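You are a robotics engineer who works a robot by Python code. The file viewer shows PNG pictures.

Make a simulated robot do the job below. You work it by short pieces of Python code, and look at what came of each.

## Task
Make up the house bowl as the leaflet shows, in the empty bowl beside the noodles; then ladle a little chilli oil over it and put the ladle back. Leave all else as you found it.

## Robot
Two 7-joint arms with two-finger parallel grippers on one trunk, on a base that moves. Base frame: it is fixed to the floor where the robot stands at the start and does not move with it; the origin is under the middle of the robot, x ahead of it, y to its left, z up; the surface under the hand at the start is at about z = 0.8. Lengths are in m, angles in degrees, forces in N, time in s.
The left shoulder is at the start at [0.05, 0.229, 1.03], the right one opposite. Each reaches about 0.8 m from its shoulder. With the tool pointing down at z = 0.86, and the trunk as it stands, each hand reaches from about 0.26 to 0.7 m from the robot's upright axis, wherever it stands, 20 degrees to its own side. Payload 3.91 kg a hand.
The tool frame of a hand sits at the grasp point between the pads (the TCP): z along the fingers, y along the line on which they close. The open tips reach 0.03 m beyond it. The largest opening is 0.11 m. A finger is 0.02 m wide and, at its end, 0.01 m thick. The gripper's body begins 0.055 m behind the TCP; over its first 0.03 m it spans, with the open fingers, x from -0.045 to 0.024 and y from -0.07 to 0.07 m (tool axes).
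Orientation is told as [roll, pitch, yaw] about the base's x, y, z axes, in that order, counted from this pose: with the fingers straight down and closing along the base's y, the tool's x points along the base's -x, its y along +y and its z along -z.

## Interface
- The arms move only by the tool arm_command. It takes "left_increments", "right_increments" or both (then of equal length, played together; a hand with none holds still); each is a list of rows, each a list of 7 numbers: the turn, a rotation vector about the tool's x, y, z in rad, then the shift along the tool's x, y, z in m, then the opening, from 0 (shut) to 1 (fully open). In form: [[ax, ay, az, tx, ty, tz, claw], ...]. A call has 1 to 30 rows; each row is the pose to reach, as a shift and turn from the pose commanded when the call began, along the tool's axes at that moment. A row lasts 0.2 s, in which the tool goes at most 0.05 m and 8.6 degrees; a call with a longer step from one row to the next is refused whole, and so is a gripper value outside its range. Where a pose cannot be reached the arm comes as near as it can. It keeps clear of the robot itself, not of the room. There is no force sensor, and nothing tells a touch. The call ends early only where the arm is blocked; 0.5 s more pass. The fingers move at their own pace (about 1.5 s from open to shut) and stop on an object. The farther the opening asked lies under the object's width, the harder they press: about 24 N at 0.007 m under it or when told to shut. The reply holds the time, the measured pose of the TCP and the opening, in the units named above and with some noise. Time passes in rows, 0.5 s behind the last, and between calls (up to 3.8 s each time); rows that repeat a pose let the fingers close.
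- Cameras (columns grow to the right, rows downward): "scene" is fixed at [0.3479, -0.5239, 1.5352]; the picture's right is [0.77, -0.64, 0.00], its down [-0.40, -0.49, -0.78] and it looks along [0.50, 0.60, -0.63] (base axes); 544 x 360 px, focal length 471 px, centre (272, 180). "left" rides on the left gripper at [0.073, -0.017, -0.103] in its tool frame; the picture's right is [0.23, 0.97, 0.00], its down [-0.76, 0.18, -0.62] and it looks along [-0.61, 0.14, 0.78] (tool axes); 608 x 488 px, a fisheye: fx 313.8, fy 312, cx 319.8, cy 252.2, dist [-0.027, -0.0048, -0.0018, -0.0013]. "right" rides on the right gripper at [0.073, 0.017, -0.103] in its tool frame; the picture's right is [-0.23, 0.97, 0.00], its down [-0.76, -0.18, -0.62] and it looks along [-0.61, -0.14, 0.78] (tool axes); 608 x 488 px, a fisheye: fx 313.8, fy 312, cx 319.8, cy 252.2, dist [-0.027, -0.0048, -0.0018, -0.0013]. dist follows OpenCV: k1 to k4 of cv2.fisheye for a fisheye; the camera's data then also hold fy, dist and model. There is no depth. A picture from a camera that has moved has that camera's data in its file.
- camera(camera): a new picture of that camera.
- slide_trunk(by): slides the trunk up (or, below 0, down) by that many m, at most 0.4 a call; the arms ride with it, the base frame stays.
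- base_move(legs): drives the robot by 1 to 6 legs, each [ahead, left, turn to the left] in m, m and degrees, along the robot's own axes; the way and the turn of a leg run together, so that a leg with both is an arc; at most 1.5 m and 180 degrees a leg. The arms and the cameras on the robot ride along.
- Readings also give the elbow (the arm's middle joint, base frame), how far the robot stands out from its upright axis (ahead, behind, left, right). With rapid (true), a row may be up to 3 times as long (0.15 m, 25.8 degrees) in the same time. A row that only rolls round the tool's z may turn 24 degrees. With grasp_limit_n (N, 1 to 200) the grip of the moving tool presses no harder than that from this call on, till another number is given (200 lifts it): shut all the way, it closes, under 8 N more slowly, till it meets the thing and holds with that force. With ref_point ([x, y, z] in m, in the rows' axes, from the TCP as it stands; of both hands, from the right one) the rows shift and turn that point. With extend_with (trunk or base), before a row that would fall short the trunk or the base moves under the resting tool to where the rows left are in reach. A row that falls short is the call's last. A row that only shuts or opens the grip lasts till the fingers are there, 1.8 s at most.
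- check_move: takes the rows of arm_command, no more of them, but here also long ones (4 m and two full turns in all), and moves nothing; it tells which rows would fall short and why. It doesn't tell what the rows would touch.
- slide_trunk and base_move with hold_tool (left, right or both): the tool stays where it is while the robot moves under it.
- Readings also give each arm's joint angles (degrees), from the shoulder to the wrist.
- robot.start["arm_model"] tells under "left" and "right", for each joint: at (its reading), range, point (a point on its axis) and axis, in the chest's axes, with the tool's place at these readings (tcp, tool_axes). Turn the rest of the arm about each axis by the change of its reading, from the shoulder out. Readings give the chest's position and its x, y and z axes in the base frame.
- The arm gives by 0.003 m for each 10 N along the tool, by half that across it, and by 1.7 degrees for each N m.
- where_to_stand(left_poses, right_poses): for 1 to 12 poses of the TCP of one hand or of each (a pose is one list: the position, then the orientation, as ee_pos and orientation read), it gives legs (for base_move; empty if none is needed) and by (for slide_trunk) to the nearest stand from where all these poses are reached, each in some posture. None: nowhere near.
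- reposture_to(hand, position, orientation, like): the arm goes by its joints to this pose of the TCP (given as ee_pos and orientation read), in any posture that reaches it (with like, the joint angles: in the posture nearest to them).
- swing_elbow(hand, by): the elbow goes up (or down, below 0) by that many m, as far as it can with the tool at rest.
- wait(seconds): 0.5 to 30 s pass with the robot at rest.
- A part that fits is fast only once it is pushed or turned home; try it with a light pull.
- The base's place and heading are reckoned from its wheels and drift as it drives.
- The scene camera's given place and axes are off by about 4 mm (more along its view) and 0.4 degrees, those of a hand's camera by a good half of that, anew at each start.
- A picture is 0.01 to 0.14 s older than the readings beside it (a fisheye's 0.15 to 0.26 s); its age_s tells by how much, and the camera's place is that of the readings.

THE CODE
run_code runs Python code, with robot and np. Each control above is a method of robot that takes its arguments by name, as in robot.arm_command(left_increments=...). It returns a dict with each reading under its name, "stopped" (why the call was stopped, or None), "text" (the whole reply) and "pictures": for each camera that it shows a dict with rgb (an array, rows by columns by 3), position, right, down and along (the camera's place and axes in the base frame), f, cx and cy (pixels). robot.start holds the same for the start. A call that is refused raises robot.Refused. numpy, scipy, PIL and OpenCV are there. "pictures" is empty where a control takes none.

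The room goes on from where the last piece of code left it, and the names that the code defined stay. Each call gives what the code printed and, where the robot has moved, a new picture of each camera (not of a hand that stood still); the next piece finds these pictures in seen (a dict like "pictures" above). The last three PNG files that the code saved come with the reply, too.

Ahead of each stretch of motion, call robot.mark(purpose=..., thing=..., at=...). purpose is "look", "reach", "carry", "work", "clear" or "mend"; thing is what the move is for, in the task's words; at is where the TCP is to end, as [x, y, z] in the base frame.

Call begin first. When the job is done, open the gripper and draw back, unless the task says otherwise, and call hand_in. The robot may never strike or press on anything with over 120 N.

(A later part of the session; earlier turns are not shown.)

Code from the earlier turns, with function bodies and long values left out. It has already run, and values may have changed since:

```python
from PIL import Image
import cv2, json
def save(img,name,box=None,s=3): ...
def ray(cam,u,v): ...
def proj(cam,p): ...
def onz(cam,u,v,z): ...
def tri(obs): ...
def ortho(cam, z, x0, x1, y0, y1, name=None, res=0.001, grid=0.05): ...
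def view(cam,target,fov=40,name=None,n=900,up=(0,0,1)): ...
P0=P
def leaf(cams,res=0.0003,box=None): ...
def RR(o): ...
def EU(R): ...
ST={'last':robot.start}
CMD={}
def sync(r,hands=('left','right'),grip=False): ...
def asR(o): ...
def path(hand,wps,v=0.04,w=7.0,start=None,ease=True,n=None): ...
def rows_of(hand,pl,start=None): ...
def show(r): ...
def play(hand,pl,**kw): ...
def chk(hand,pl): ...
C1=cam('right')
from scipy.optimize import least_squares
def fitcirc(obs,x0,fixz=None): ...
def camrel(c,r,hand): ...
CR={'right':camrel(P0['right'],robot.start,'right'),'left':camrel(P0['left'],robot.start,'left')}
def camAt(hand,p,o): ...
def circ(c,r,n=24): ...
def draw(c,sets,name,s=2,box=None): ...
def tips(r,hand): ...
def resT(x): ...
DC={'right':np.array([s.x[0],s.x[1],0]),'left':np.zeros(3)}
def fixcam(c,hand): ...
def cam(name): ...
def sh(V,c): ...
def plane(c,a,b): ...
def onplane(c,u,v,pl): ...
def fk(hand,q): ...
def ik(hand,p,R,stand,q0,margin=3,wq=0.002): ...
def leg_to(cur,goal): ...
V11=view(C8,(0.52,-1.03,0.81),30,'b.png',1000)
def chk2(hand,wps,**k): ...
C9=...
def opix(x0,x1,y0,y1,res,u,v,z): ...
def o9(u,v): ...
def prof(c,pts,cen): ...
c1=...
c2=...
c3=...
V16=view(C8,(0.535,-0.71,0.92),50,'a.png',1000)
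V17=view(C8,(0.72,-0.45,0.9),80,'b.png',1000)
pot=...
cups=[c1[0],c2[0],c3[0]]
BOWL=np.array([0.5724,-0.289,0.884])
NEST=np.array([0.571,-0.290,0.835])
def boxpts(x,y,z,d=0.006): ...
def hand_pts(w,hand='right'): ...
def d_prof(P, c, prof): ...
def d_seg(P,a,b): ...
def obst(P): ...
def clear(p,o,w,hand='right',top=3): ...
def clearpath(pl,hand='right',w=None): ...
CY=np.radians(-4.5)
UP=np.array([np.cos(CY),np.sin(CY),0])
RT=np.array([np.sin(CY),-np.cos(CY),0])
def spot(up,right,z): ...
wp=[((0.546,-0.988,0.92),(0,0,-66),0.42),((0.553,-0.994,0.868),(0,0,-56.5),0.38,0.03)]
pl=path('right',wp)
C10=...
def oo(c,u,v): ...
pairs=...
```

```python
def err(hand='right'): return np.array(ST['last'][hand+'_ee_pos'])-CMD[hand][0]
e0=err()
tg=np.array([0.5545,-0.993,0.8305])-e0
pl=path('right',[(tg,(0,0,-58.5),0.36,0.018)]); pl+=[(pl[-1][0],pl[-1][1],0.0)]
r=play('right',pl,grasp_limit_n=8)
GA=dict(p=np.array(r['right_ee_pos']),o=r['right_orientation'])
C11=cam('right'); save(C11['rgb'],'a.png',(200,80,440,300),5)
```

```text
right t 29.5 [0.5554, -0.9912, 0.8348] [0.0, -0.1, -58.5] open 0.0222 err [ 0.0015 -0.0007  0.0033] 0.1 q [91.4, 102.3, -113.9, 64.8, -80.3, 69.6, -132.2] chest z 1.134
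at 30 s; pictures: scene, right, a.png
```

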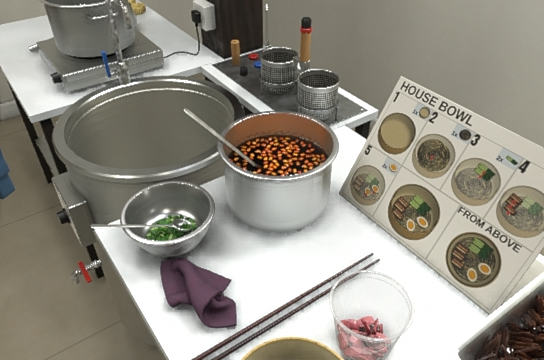

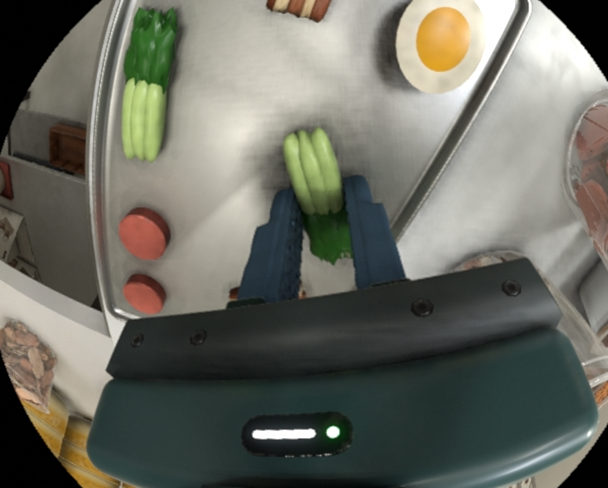

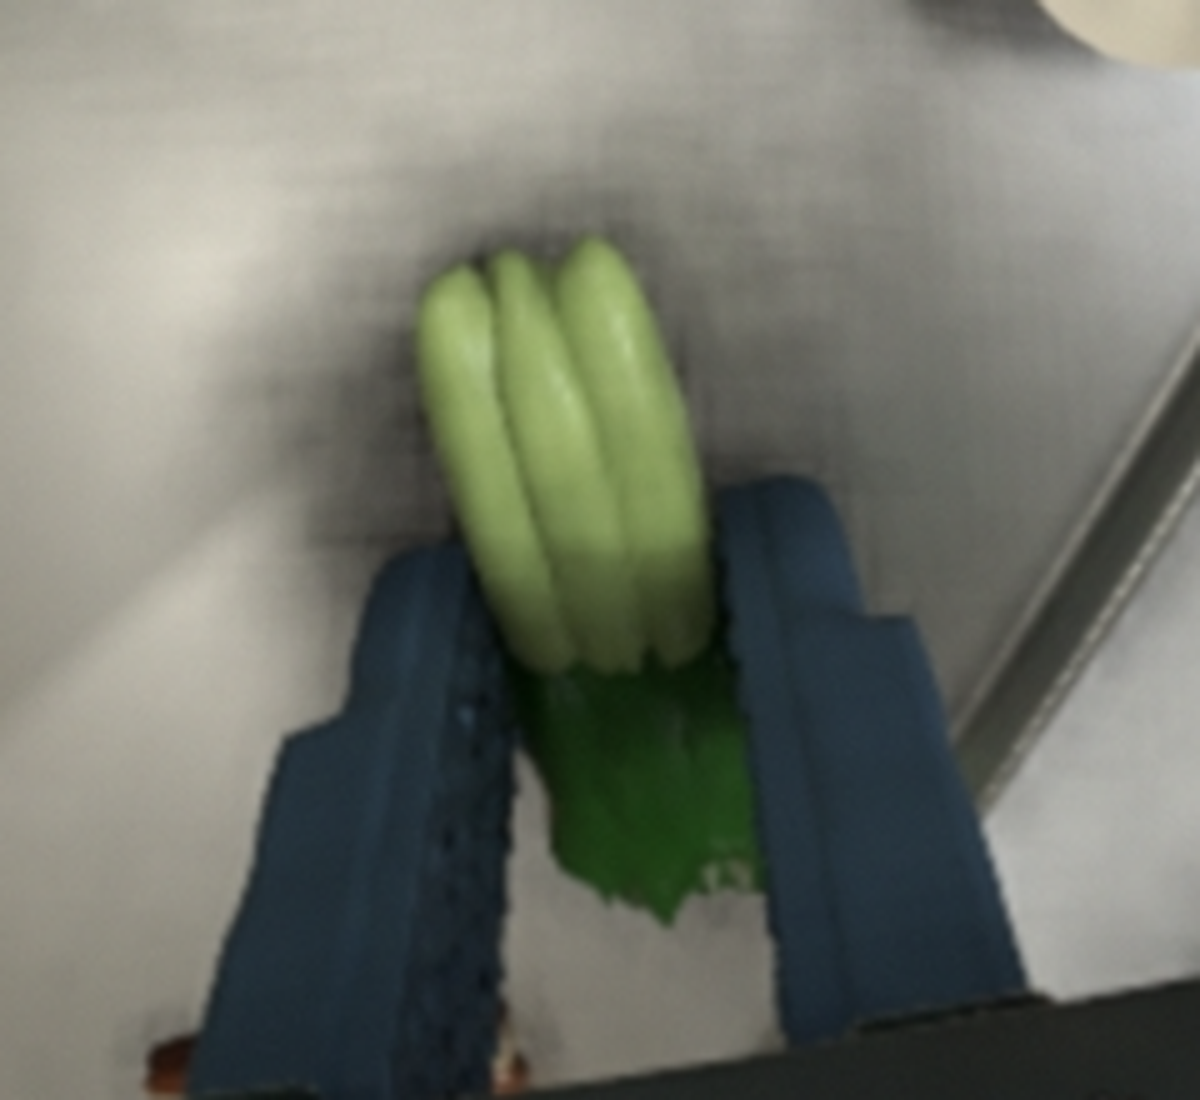

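```python
def intool(c,r,u,v,zt,hand='right'):
    p=np.array(r[hand+'_ee_pos']); R=RR(r[hand+'_orientation'])
    o=R.T@(c['position']-p); d=R.T@ray(c,u,v)[0]
    return np.round(o+d*(zt-o[2])/d[2],4)
print(intool(C11,r,200+510/5,80+250/5,0.031),intool(C11,r,200+670/5,80+900/5,0.031))
oA=(0,0,-94.5)
pA=spot(0.0575,0.001,0.925)
p=CMD['right'][0]
wp=[(p+[0,0,0.05],None,0,0.025),((0.56,-0.93,0.985),(0,0,-65),0),((0.585,-0.72,1.005),(0,0,-80),0),((0.615,-0.42,0.985),(0,0,-92),0),(pA+[0,-0.015,0.025],oA,0),(pA,oA,0,0.025)]
pl=path('right',wp,v=0.045); print(len(pl),clearpath(pl,w=0.023))
if chk2('right',wp,v=0.045):
    robot.mark(purpose='carry',thing='first green',at=[*map(float,pA[:2]),0.874])
    r=play('right',pl); print(r['right_elbow'])
    C12=cam('right'); L3=cam('left')
    draw(C12,[circ(BOWL,.0928,72),circ(NEST,.0755,48),circ(NEST+[0,0,0.022],.015)],'a.png',2.5,(0,0,608,330))
```

```text
[ 0.0353 -0.0032  0.031 ] [-0.0396 -0.0048  0.031 ]
24 [(0.0147, ('finger', 'bowl'), 23), (0.0197, ('body', 'cup0'), 0), (0.0408, ('finger', 'cup3'), 23), (0.0416, ('finger', 'knob'), 23)]
   every row is in reach
right t 34.7 [0.6319, -0.2953, 0.9256] [0.1, -0.2, -94.5] open 0.0 err [ 0.0023 -0.0008  0.0006] 0.2 q [89.4, 18.7, -92.0, 53.8, -89.4, 88.0, -21.9] chest z 1.1312
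[0.4795, -0.5565, 1.1259]
at 35 s; pictures: scene, right, a.png
```

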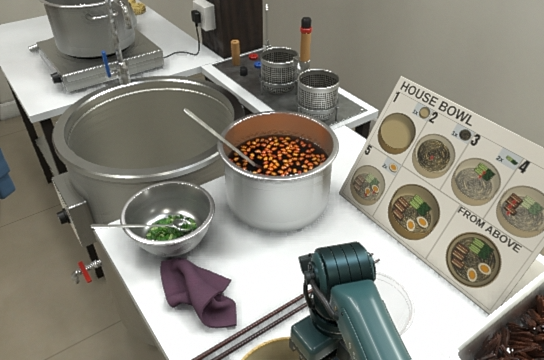

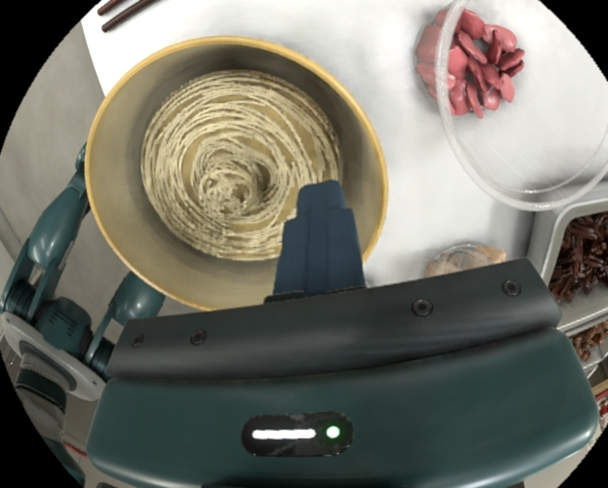

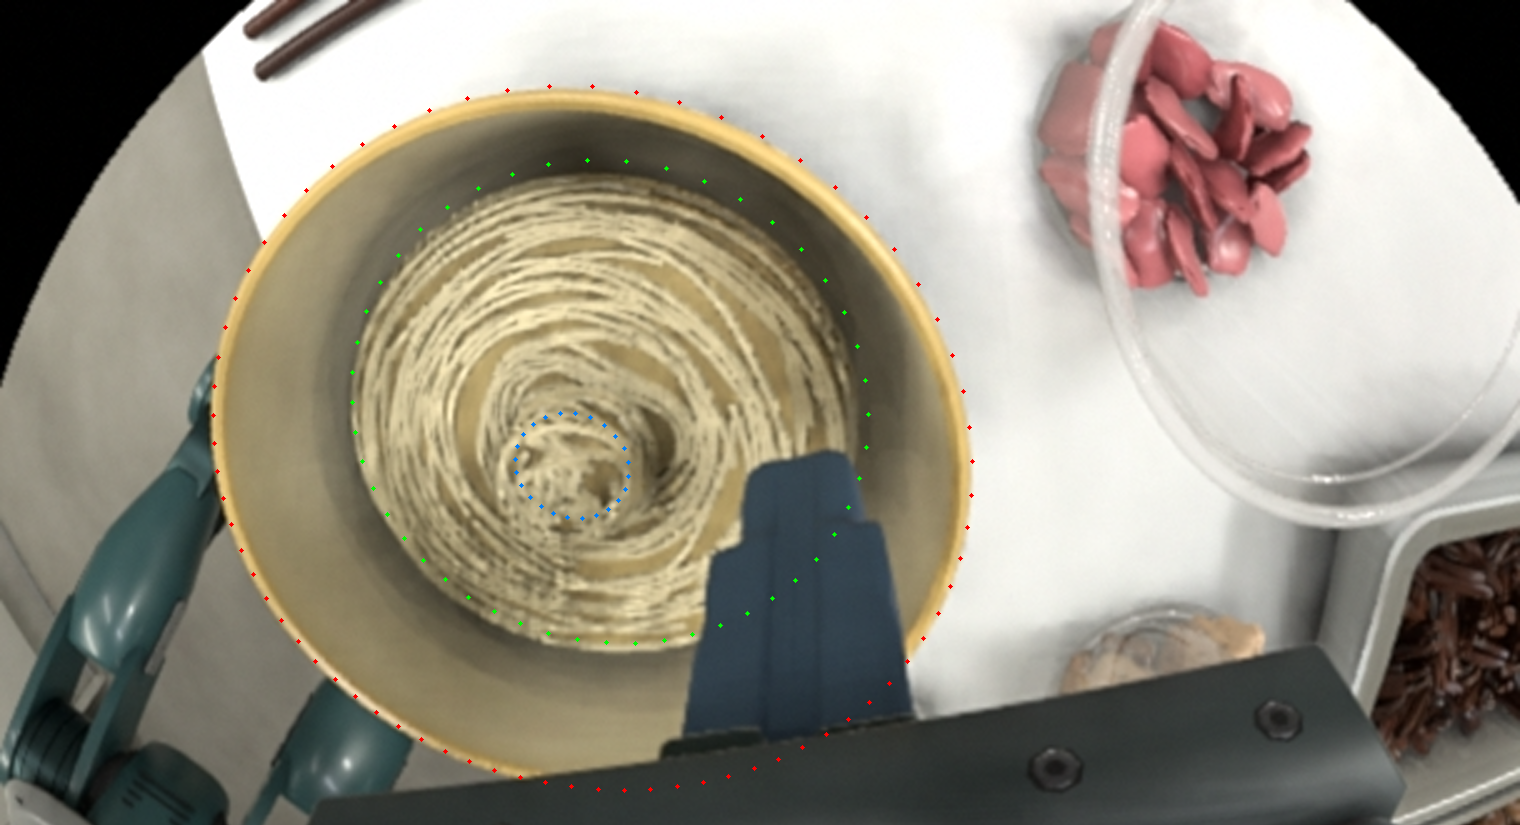

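```python
save(L3['rgb'],'a.png',(0,0,250,300),4)
save(C12['rgb'],'b.png',(0,120,260,488),3.5)
print(r['text'])
```

```text
time_s: 34.7
left_ee_pos: [0.3385, 0.0508, 1.2088]
left_orientation: [-0.1, 0.0, 28.6]
left_opening: 0.1099
left_joint angles: [121.1, 37.5, -92.4, 63.1, -74.5, 115.7, -151.3]
left_elbow: [0.0684, 0.0314, 1.263]
right_ee_pos: [0.6319, -0.2953, 0.9256]
right_orientation: [0.1, -0.2, -94.5]
right_opening: 0.0
right_joint angles: [89.4, 18.7, -92.0, 53.8, -89.4, 88.0, -21.9]
right_elbow: [0.4795, -0.5565, 1.1259]
right joints allow a turn about the tool's z of: [190.0, -150.0]
trunk travel left (down, up): [-0.355, 0.148]
robot x, y, heading: [0.0242, -0.4478, 28.5]
stands out: [0.687, 0.295, 0.462, 0.372]
chest position: [0.0246, -0.4496, 1.1312]
chest axes: [[0.879, 0.4768, 0.0], [-0.4768, 0.879, 0.0], [0.0, 0.0, 1.0]]
at 35 s; pictures: a.png, b.png
```

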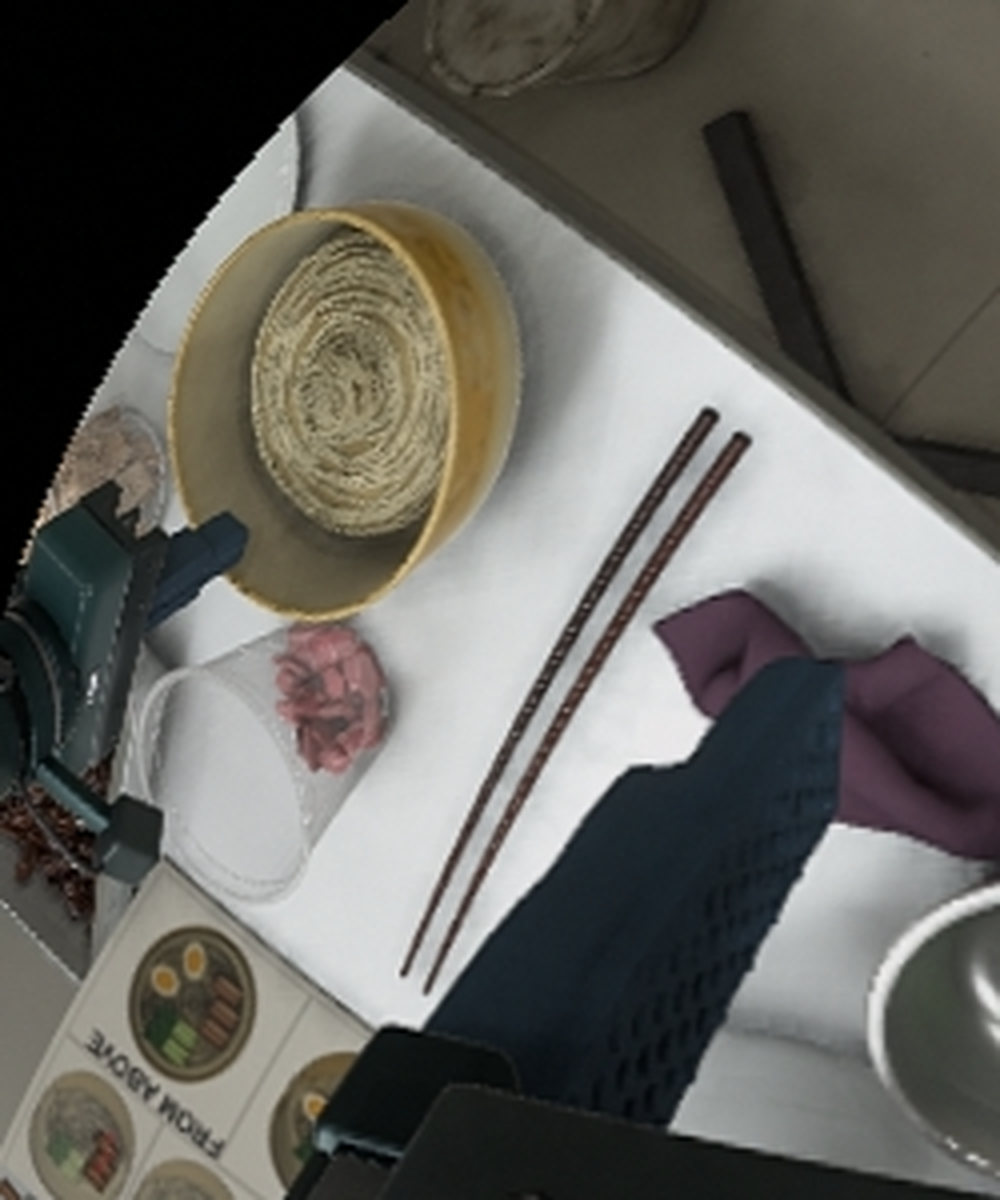

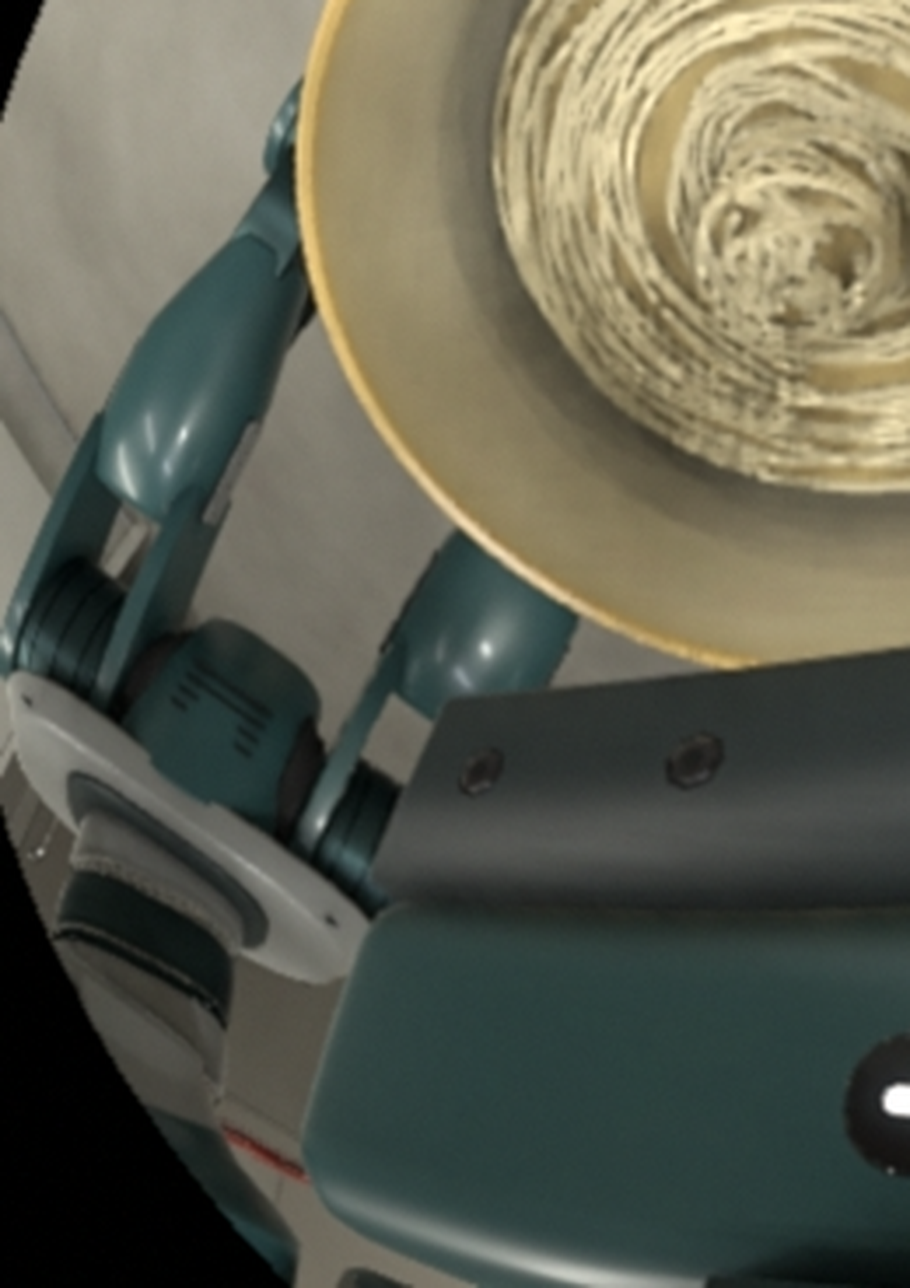

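```python
def crop(c,u,v,h=20,s=12):
    im=np.ascontiguousarray(c['rgb']).astype(np.float32)
    M=np.array([[1/s,0,u-h],[0,1/s,v-h]],np.float32)
    o=cv2.warpAffine(im,M,(2*h*s,2*h*s),flags=cv2.INTER_CUBIC|cv2.WARP_INVERSE_MAP)
    o=(255*(np.clip(o,0,255)/255)**0.7).astype(np.uint8)
    for k in range(0,2*h*s,5*s):
        cv2.line(o,(k,0),(k,6),(255,0,0),1); cv2.line(o,(0,k),(6,k),(255,0,0),1)
    cv2.putText(o,'%d,%d'%(u-h,v-h),(10,24),0,0.6,(255,0,0),2)
    return o
A=np.vstack([np.hstack([crop(C1,212,222),crop(C1,440,178),crop(C12,320,190)]),np.hstack([crop(C9,255,212),crop(C9,388,185),crop(C10,270,208)])])
Image.fromarray(A).save('a.png')
ortho(C11,0.805,0.42,0.64,-1.16,-0.88,'b.png',res=0.0002,grid=0.02)
```

```text
at 35 s; pictures: a.png, b.png
```

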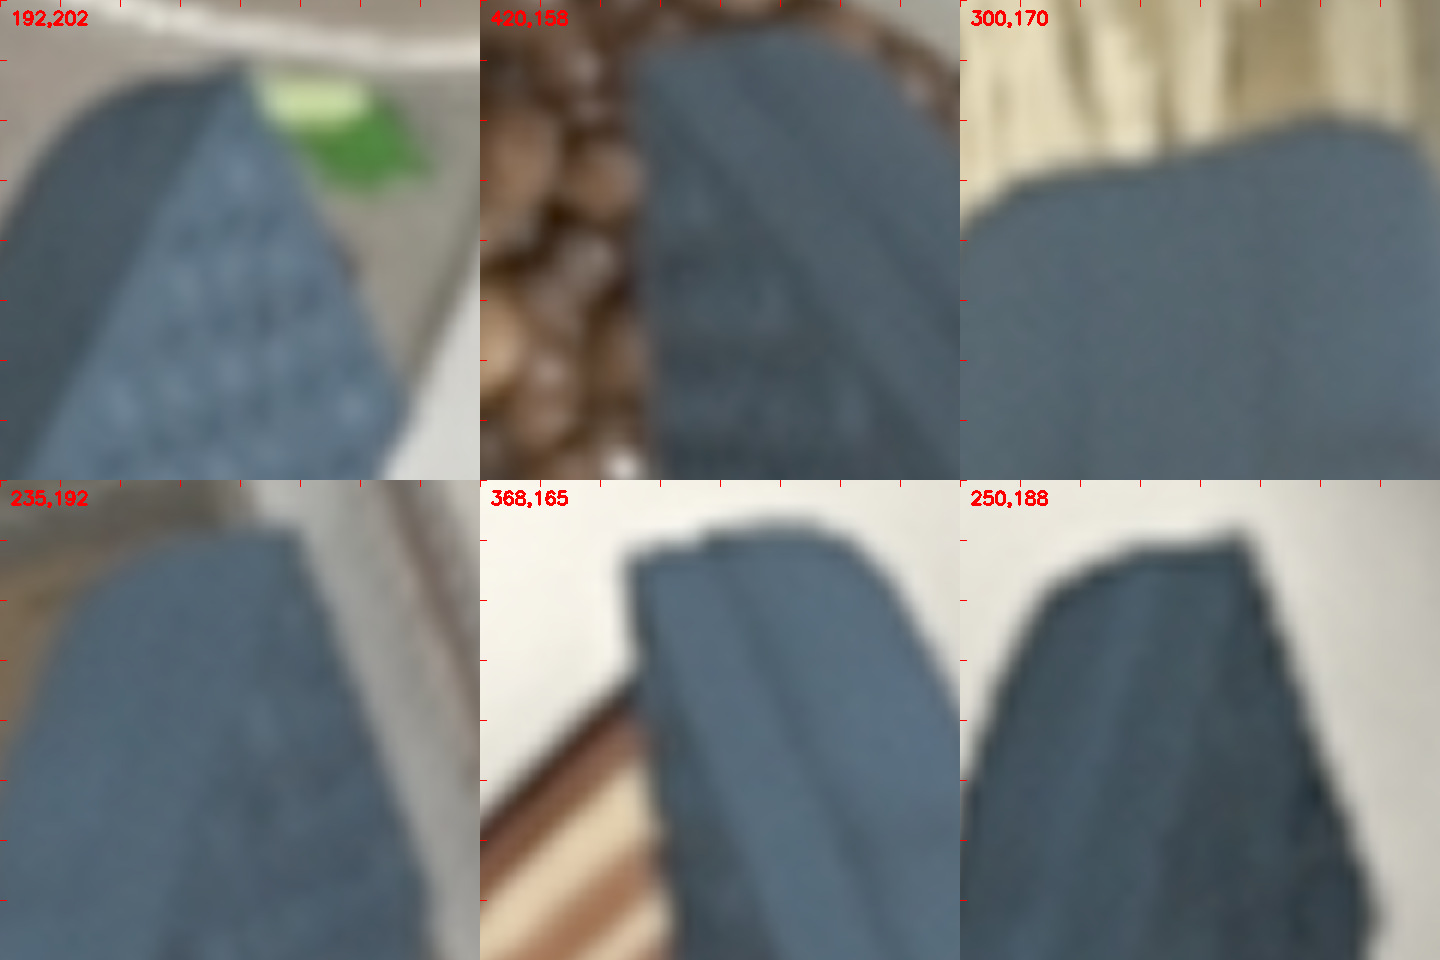

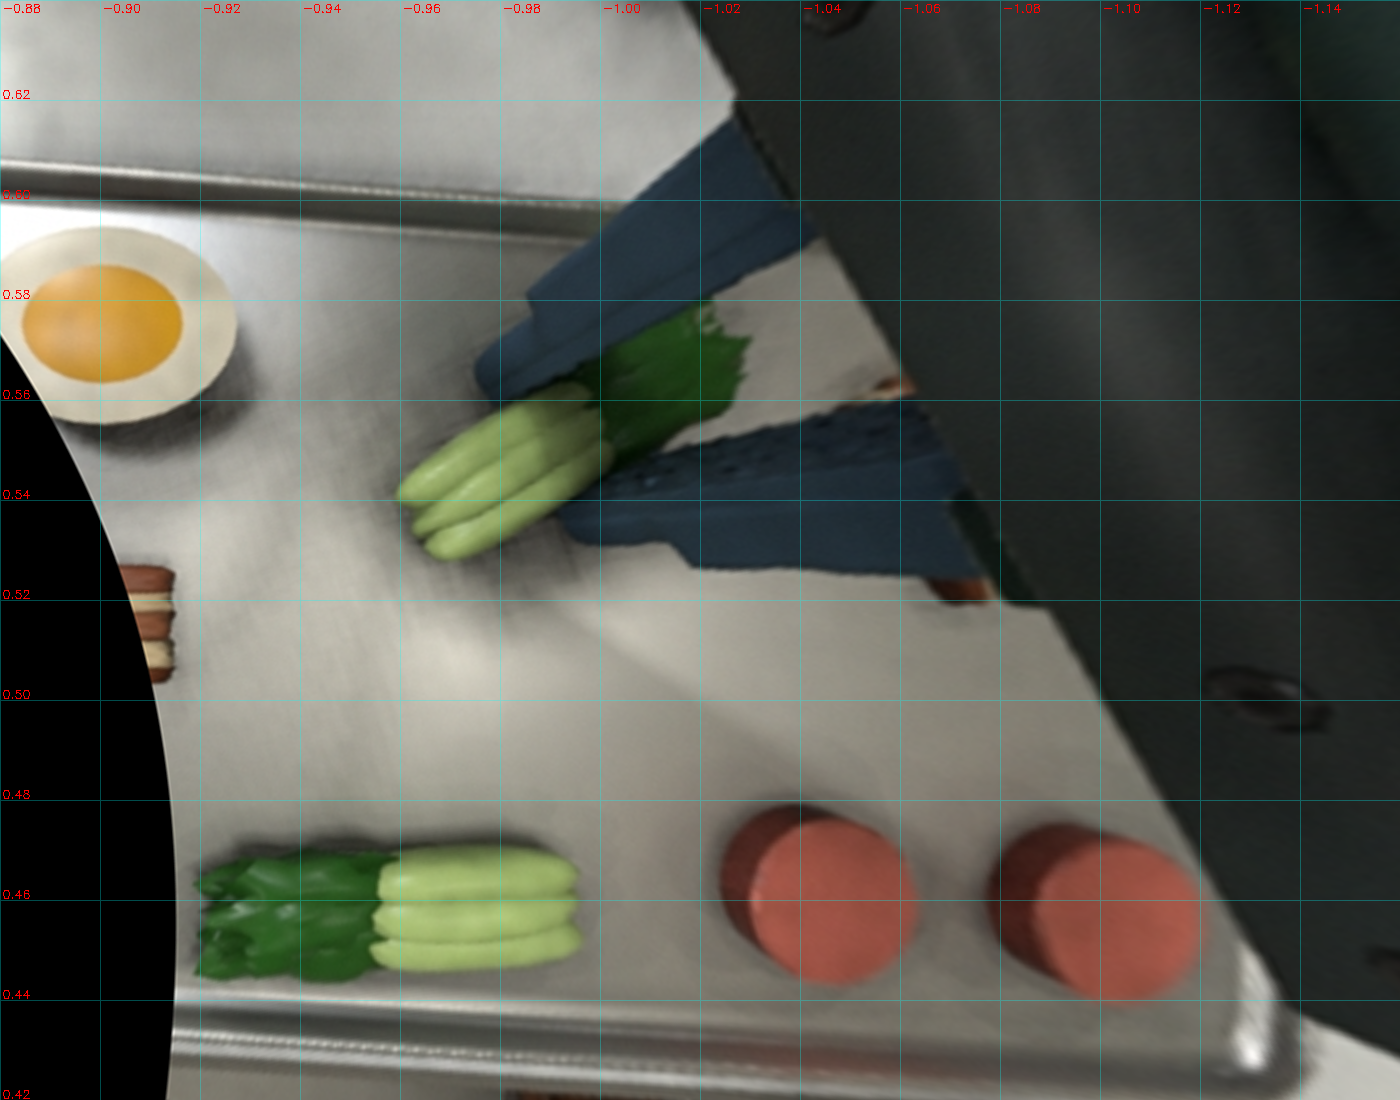

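```python
ct=dict(P0['right']); ct.update(position=np.array([0.073,0.017,-0.103]),right=CR['right']['right'],down=CR['right']['down'],along=CR['right']['along'])
def tp(u,v,z):
    d=ray(ct,u,v)[0]; return ct['position']+d*(z-ct['position'][2])/d[2]
for z in (0.026,0.03,0.034):
    print(z,[np.round(tp(*q,z)[:2],4).tolist() for q in [(212.4,207.7),(226,235.3),(433.2,162.6),(259.8,196.6),(270.8,227.4),(380.3,171.3),(273.9,192.6),(284.8,224.3)]])
    print('   gap',tp(433.2,162.6,z)[1]-tp(212.4,207.7,z)[1],tp(380.3,171.3,z)[1]-tp(259.8,196.6,z)[1])
# single-view scale: sausage spacing and size from each view as a function of z
for nm,c,a,b in (('C9',C9,(812,890),(1090,909)),('C10',C10,(816,884),(1096,902)),('C11',C11,(835,901),(1122,920))):
    print(nm,np.round(c['position'],4),[np.round(np.r_[onz(*oo(c,*a),z)[:2],onz(*oo(c,*b),z)[:2]],4).tolist() for z in (0.805,0.81)])
```

```text
0.026 [[0.0124, -0.0517], [-0.0051, -0.0514], [0.0122, 0.056], [0.0119, -0.0263], [-0.0062, -0.0267], [0.0121, 0.0307], [0.0123, -0.0191], [-0.0061, -0.0192]]
   gap 0.10775613569952197 0.05701121440348835
0.03 [[0.0105, -0.0538], [-0.0076, -0.0536], [0.0103, 0.0573], [0.01, -0.0276], [-0.0087, -0.028], [0.0102, 0.0312], [0.0104, -0.0202], [-0.0085, -0.0204]]
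   gap 0.11109741122508854 0.05877900399739497
0.034 [[0.0086, -0.056], [-0.01, -0.0557], [0.0084, 0.0585], [0.0081, -0.0289], [-0.0111, -0.0294], [0.0083, 0.0316], [0.0085, -0.0213], [-0.011, -0.0215]]
   gap 0.11443868675065513 0.060546793591301586
C9 [ 0.5307 -0.8986  1.1031] [[0.462, -1.0424, 0.4582, -1.0979], [0.4632, -1.04, 0.4594, -1.0946]]
C10 [ 0.5253 -0.9289  0.9698] [[0.4632, -1.0432, 0.4596, -1.0992], [0.4651, -1.0397, 0.4616, -1.094]]
C11 [ 0.5293 -0.924   0.9364] [[0.4598, -1.047, 0.456, -1.1044], [0.4625, -1.0423, 0.4588, -1.0975]]
at 35 s; pictures: none, as the robot has not moved
```

```python
DC['right']=np.array([-0.0003,-0.0019,0])
wp=[(pA+[0,-0.015,0.03],oA,0.1,0.03),((0.615,-0.42,0.99),(0,0,-92),0.3),((0.585,-0.72,1.01),(0,0,-80),0.42),((0.55,-0.95,0.97),(0,0,-65),0.42)]
pl=path('right',wp,v=0.045); print(len(pl),clearpath(pl))
if chk2('right',wp,v=0.045):
    robot.mark(purpose='mend',thing='first green, slipped from the fingers',at=[0.55,-0.95,0.97])
    r=play('right',pl); print(r['right_elbow'])
    C13=cam('right')
    ortho(C13,0.808,0.42,0.64,-1.16,-0.84,'a.png',res=0.00025,grid=0.02)
```

```text
18 [(0.028, ('finger', 'bowl'), 0), (0.0477, ('finger', 'pot'), 13), (0.0536, ('finger', 'cup3'), 0), (0.0548, ('finger', 'knob'), 0)]
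   every row is in reach
right t 38.7 [0.5511, -0.9527, 0.971] [0.0, 0.0, -65.0] open 0.0465 err [ 0.0011 -0.0027  0.001 ] 0.0 q [95.7, 108.0, -87.1, 79.2, -93.4, 97.8, -115.7] chest z 1.1269
[0.253, -0.9274, 1.1181]
at 39 s; pictures: scene, right, a.png
```

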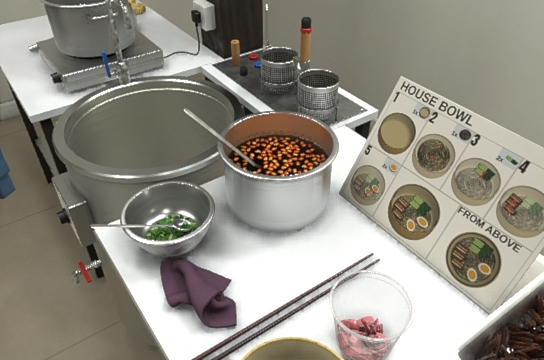

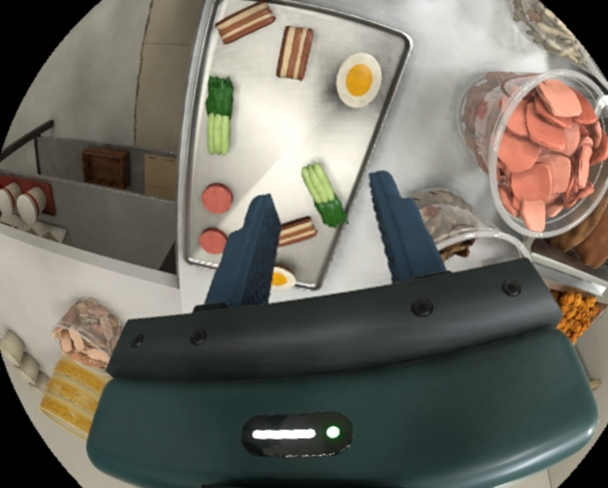

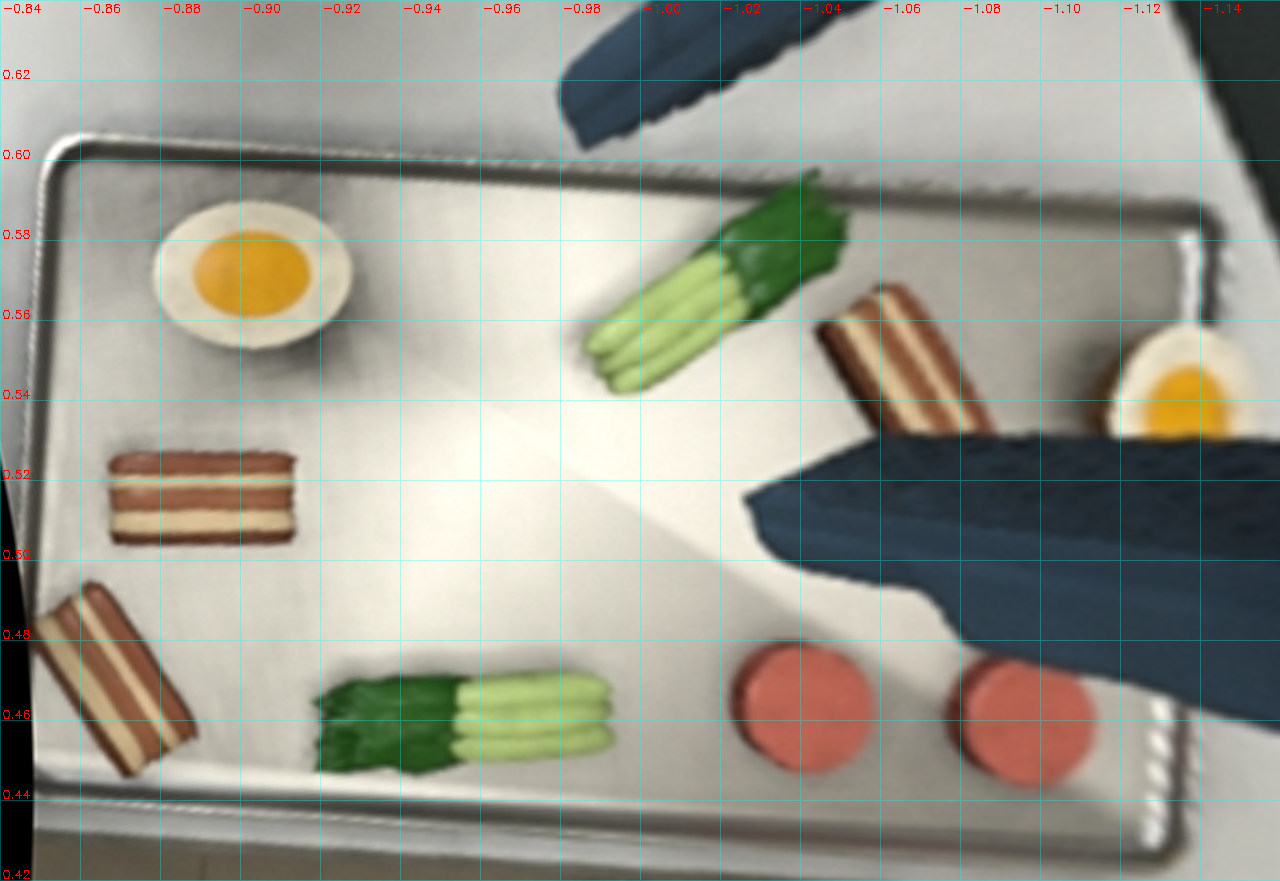

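```python
def tpx(u,v,x):
    d=ray(ct,u,v)[0]; o=ct['position']+DC['right']; return np.round(o+d*(x-o[0])/d[0],4)
for q in [(128,320),(528,258),(107,372),(562,322)]: print(q,np.round(tp(*q,-0.055)+DC['right'],4),tpx(*q,0.02),tpx(*q,0.024))
for q in [(100,395),(88,455),(585,345),(598,400)]: print(q,tpx(*q,0.024))
# finger profile (near face x=0.0095)
for q in [(380.3,171.3),(395,169),(403,173),(414,196),(426,197),(460,268)]: print('f',q,tpx(*q,0.0095))
view(C13,(0.568,-1.018,0.81),22,'a.png',1000)
ortho(C13,0.81,0.52,0.62,-1.09,-0.96,'b.png',res=0.0001,grid=0.01);
```

```text
(128, 320) [ 0.0233 -0.0542 -0.055 ] [ 0.02   -0.0588 -0.0518] [ 0.024  -0.0532 -0.0557]
(528, 258) [ 0.0223  0.0545 -0.055 ] [ 0.02    0.0563 -0.0528] [ 0.024   0.0531 -0.0566]
(107, 372) [-0.0081 -0.0972 -0.055 ] [ 0.02   -0.0581 -0.0717] [ 0.024  -0.0526 -0.0741]
(562, 322) [-0.0137  0.0804 -0.055 ] [ 0.02    0.055  -0.0737] [ 0.024   0.0519 -0.0759]
(100, 395) [ 0.024  -0.052  -0.0813]
(88, 455) [ 0.024  -0.0497 -0.0984]
(585, 345) [ 0.024   0.0545 -0.0828]
(598, 400) [ 0.024   0.0521 -0.0946]
f (380.3, 171.3) [0.0095 0.0294 0.0309]
f (395, 169) [0.0095 0.0364 0.0307]
f (403, 173) [0.0095 0.039  0.025 ]
f (414, 196) [0.0095 0.0384 0.0031]
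f (426, 197) [0.0095 0.0428 0.0008]
f (460, 268) [ 0.0095  0.0416 -0.0408]
at 39 s; pictures: a.png, b.png
```

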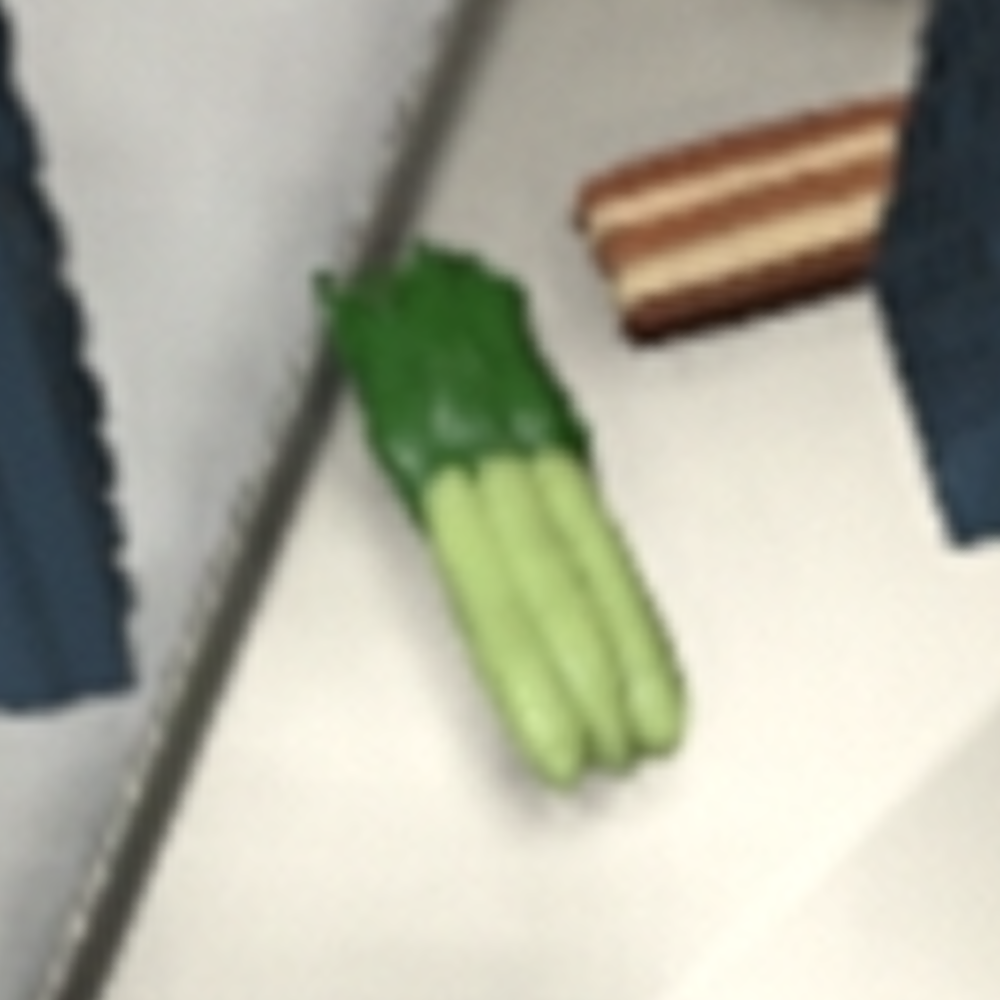

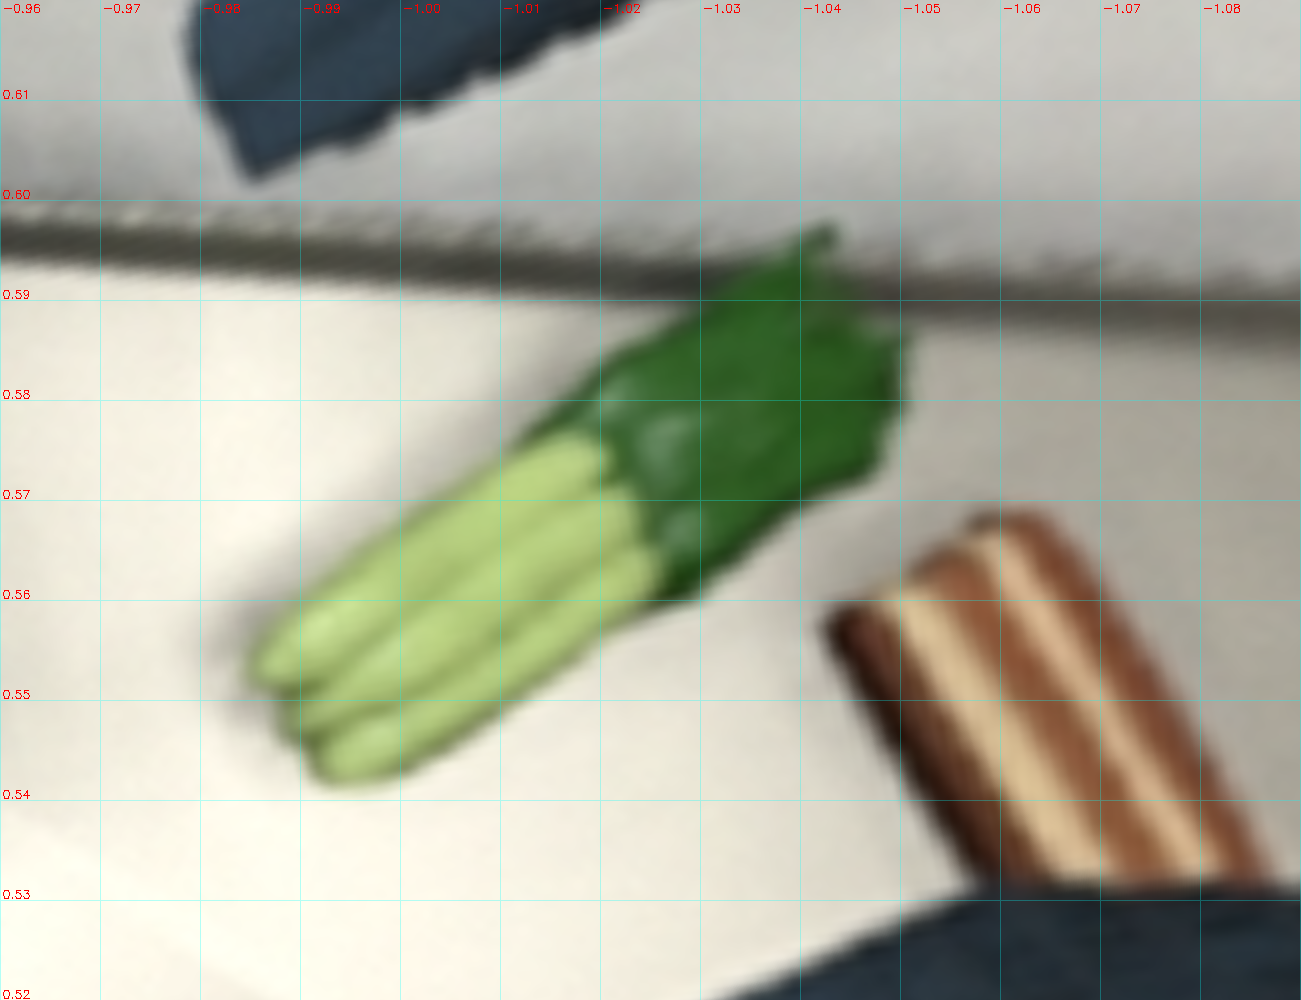

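```python
def hand_pts(w,hand='right'):
    sy=1 if hand=='right' else -1
    d={}; f=[]
    for s_ in (1,-1):
        for (t,z0,z1,hw) in ((0.011,0.002,0.032,0.01),(0.015,-0.055,0.002,0.011)):
            f.append(boxpts((-hw,hw),tuple(sorted((s_*w/2,s_*(w/2+t)))),(z0,z1),0.004))
    d['finger']=np.vstack(f)
    d['body']=np.vstack([boxpts((-0.024,0.024),(-0.055,0.055),(-0.115,-0.055)),boxpts((-0.047,-0.024),(-0.03,0.03),(-0.125,-0.06))])
    a=np.linspace(0,2*np.pi,24); d['wrist']=np.vstack([np.stack([0.048*np.cos(a),0.048*np.sin(a),np.full(24,z)],1) for z in np.arange(-0.24,-0.11,0.01)])
    u=np.random.RandomState(0).randn(300,3); u/=np.linalg.norm(u,axis=1,keepdims=True)
    d['cam']=np.array([0.082,0.019*sy,-0.114])+0.032*u
    return d
def footprint(p,yaw,w,z):
    R=RR((0,0,yaw)); out=[]
    for s_ in (1,-1):
        c=[(-0.0095,s_*w/2),(0.0095,s_*w/2),(0.0095,s_*(w/2+0.0105)),(-0.0095,s_*(w/2+0.0105))]
        out.append(np.array([[*(np.array([*p[:2],0])+R@[a,b,0])[:2],z] for a,b in c]))
    return out
def orthofp(c,z,cen,half,polys,name,res=0.00012):
    x0,x1,y0,y1=cen[0]-half,cen[0]+half,cen[1]-half,cen[1]+half
    im=ortho(c,z,x0,x1,y0,y1,None,res,0.01)
    for q in polys:
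        cv2.polylines(im,[np.round(np.stack([(y1-q[:,1])/res,(x1-q[:,0])/res],1)).astype(np.int32)],True,(255,0,255),1)
    Image.fromarray(im).save(name)
gA=np.array([0.5632,-1.0135,0.8375])
print(clear(gA,(0,0,-56),0.032))
e0=np.array([0.0008,-0.0022,0])
wp=[(gA+[-0.003,0.008,0.06]-e0,(0,0,-57),0.34),(gA+[0,0,0.02]-e0,(0,0,-56),0.30,0.025)]
pl=path('right',wp); print(clearpath(pl))
robot.mark(purpose='mend',thing='first green, grip anew',at=list(map(float,gA)))
r=play('right',pl)
C14=cam('right'); orthofp(C14,0.809,gA,0.06,footprint(gA,-56,0.033,0.809),'a.png')
```

```text
[(0.0086, 'body', 'cup0'), (0.0338, 'finger', 'cup0'), (0.0545, 'wrist', 'cup0')]
[(0.0128, ('body', 'cup0'), 4), (0.0341, ('finger', 'cup0'), 4), (0.068, ('body', 'cup1'), 4), (0.0742, ('wrist', 'cup0'), 4)]
right t 40.1 [0.5623, -1.0141, 0.8571] [-0.1, 0.1, -56.0] open 0.0325 err [-0.0001 -0.0028 -0.0004] 0.1 q [90.3, 101.1, -107.6, 58.4, -80.8, 75.5, -139.4] chest z 1.1269
at 40 s; pictures: scene, right, a.png
```

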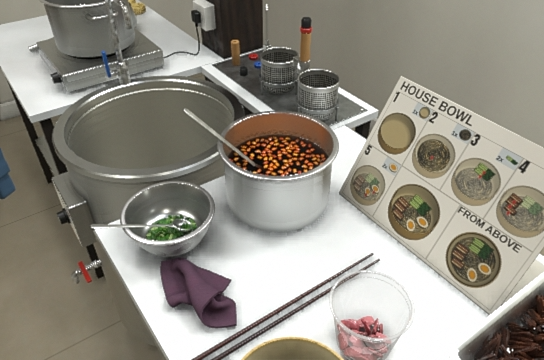

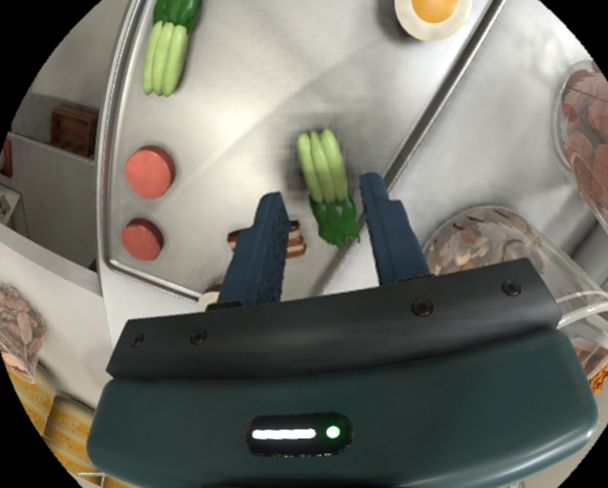

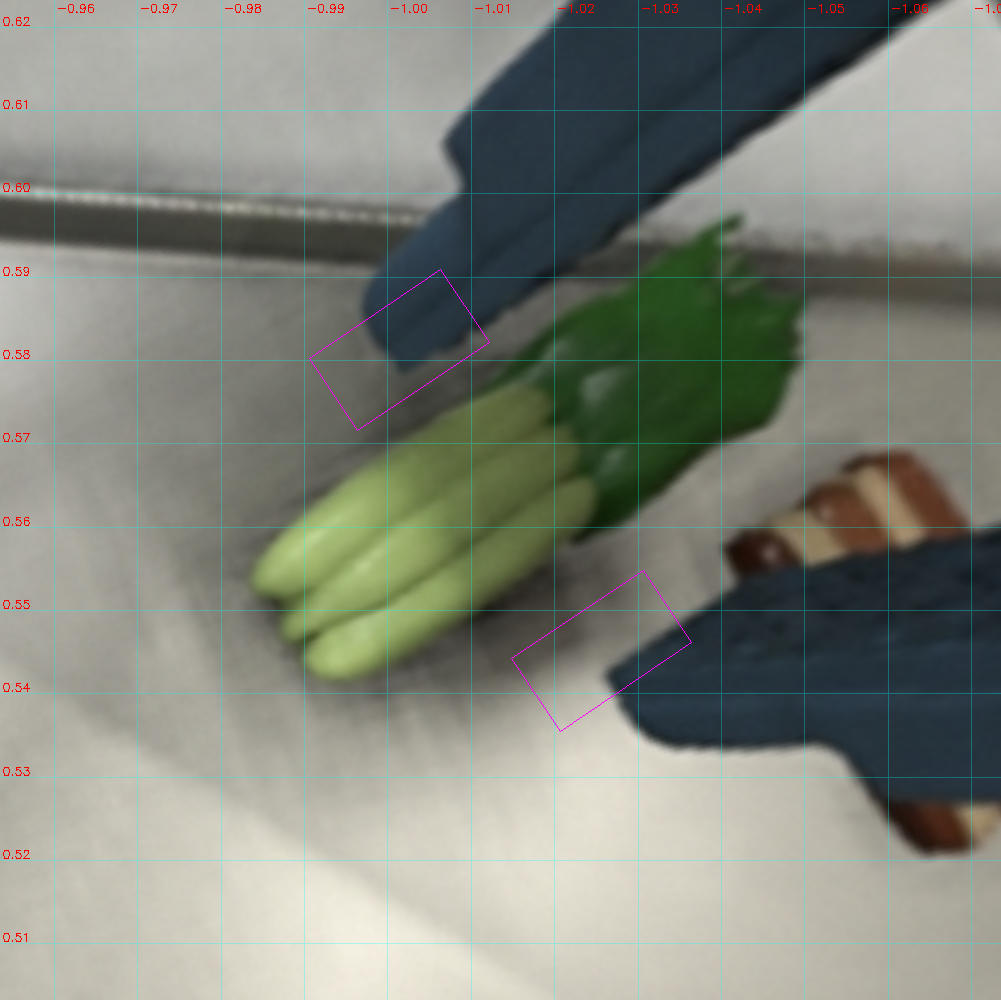

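```python
gA=np.array([0.5640,-1.0135,0.8372])
pl=path('right',[(gA-err(),(0,0,-56),0.30,0.012)]); pl+=[(pl[-1][0],pl[-1][1],0.0)]
r=play('right',pl,grasp_limit_n=3)
C15=cam('right'); save(C15['rgb'],'a.png',(200,80,440,300),5)
```

```text
right t 42.1 [0.5645, -1.0142, 0.8387] [-0.1, 0.1, -56.0] open 0.0222 err [ 0.0004 -0.0035  0.0011] 0.1 q [89.0, 99.1, -111.8, 56.4, -76.7, 71.4, -140.4] chest z 1.1269
at 42 s; pictures: scene, right, a.png
```

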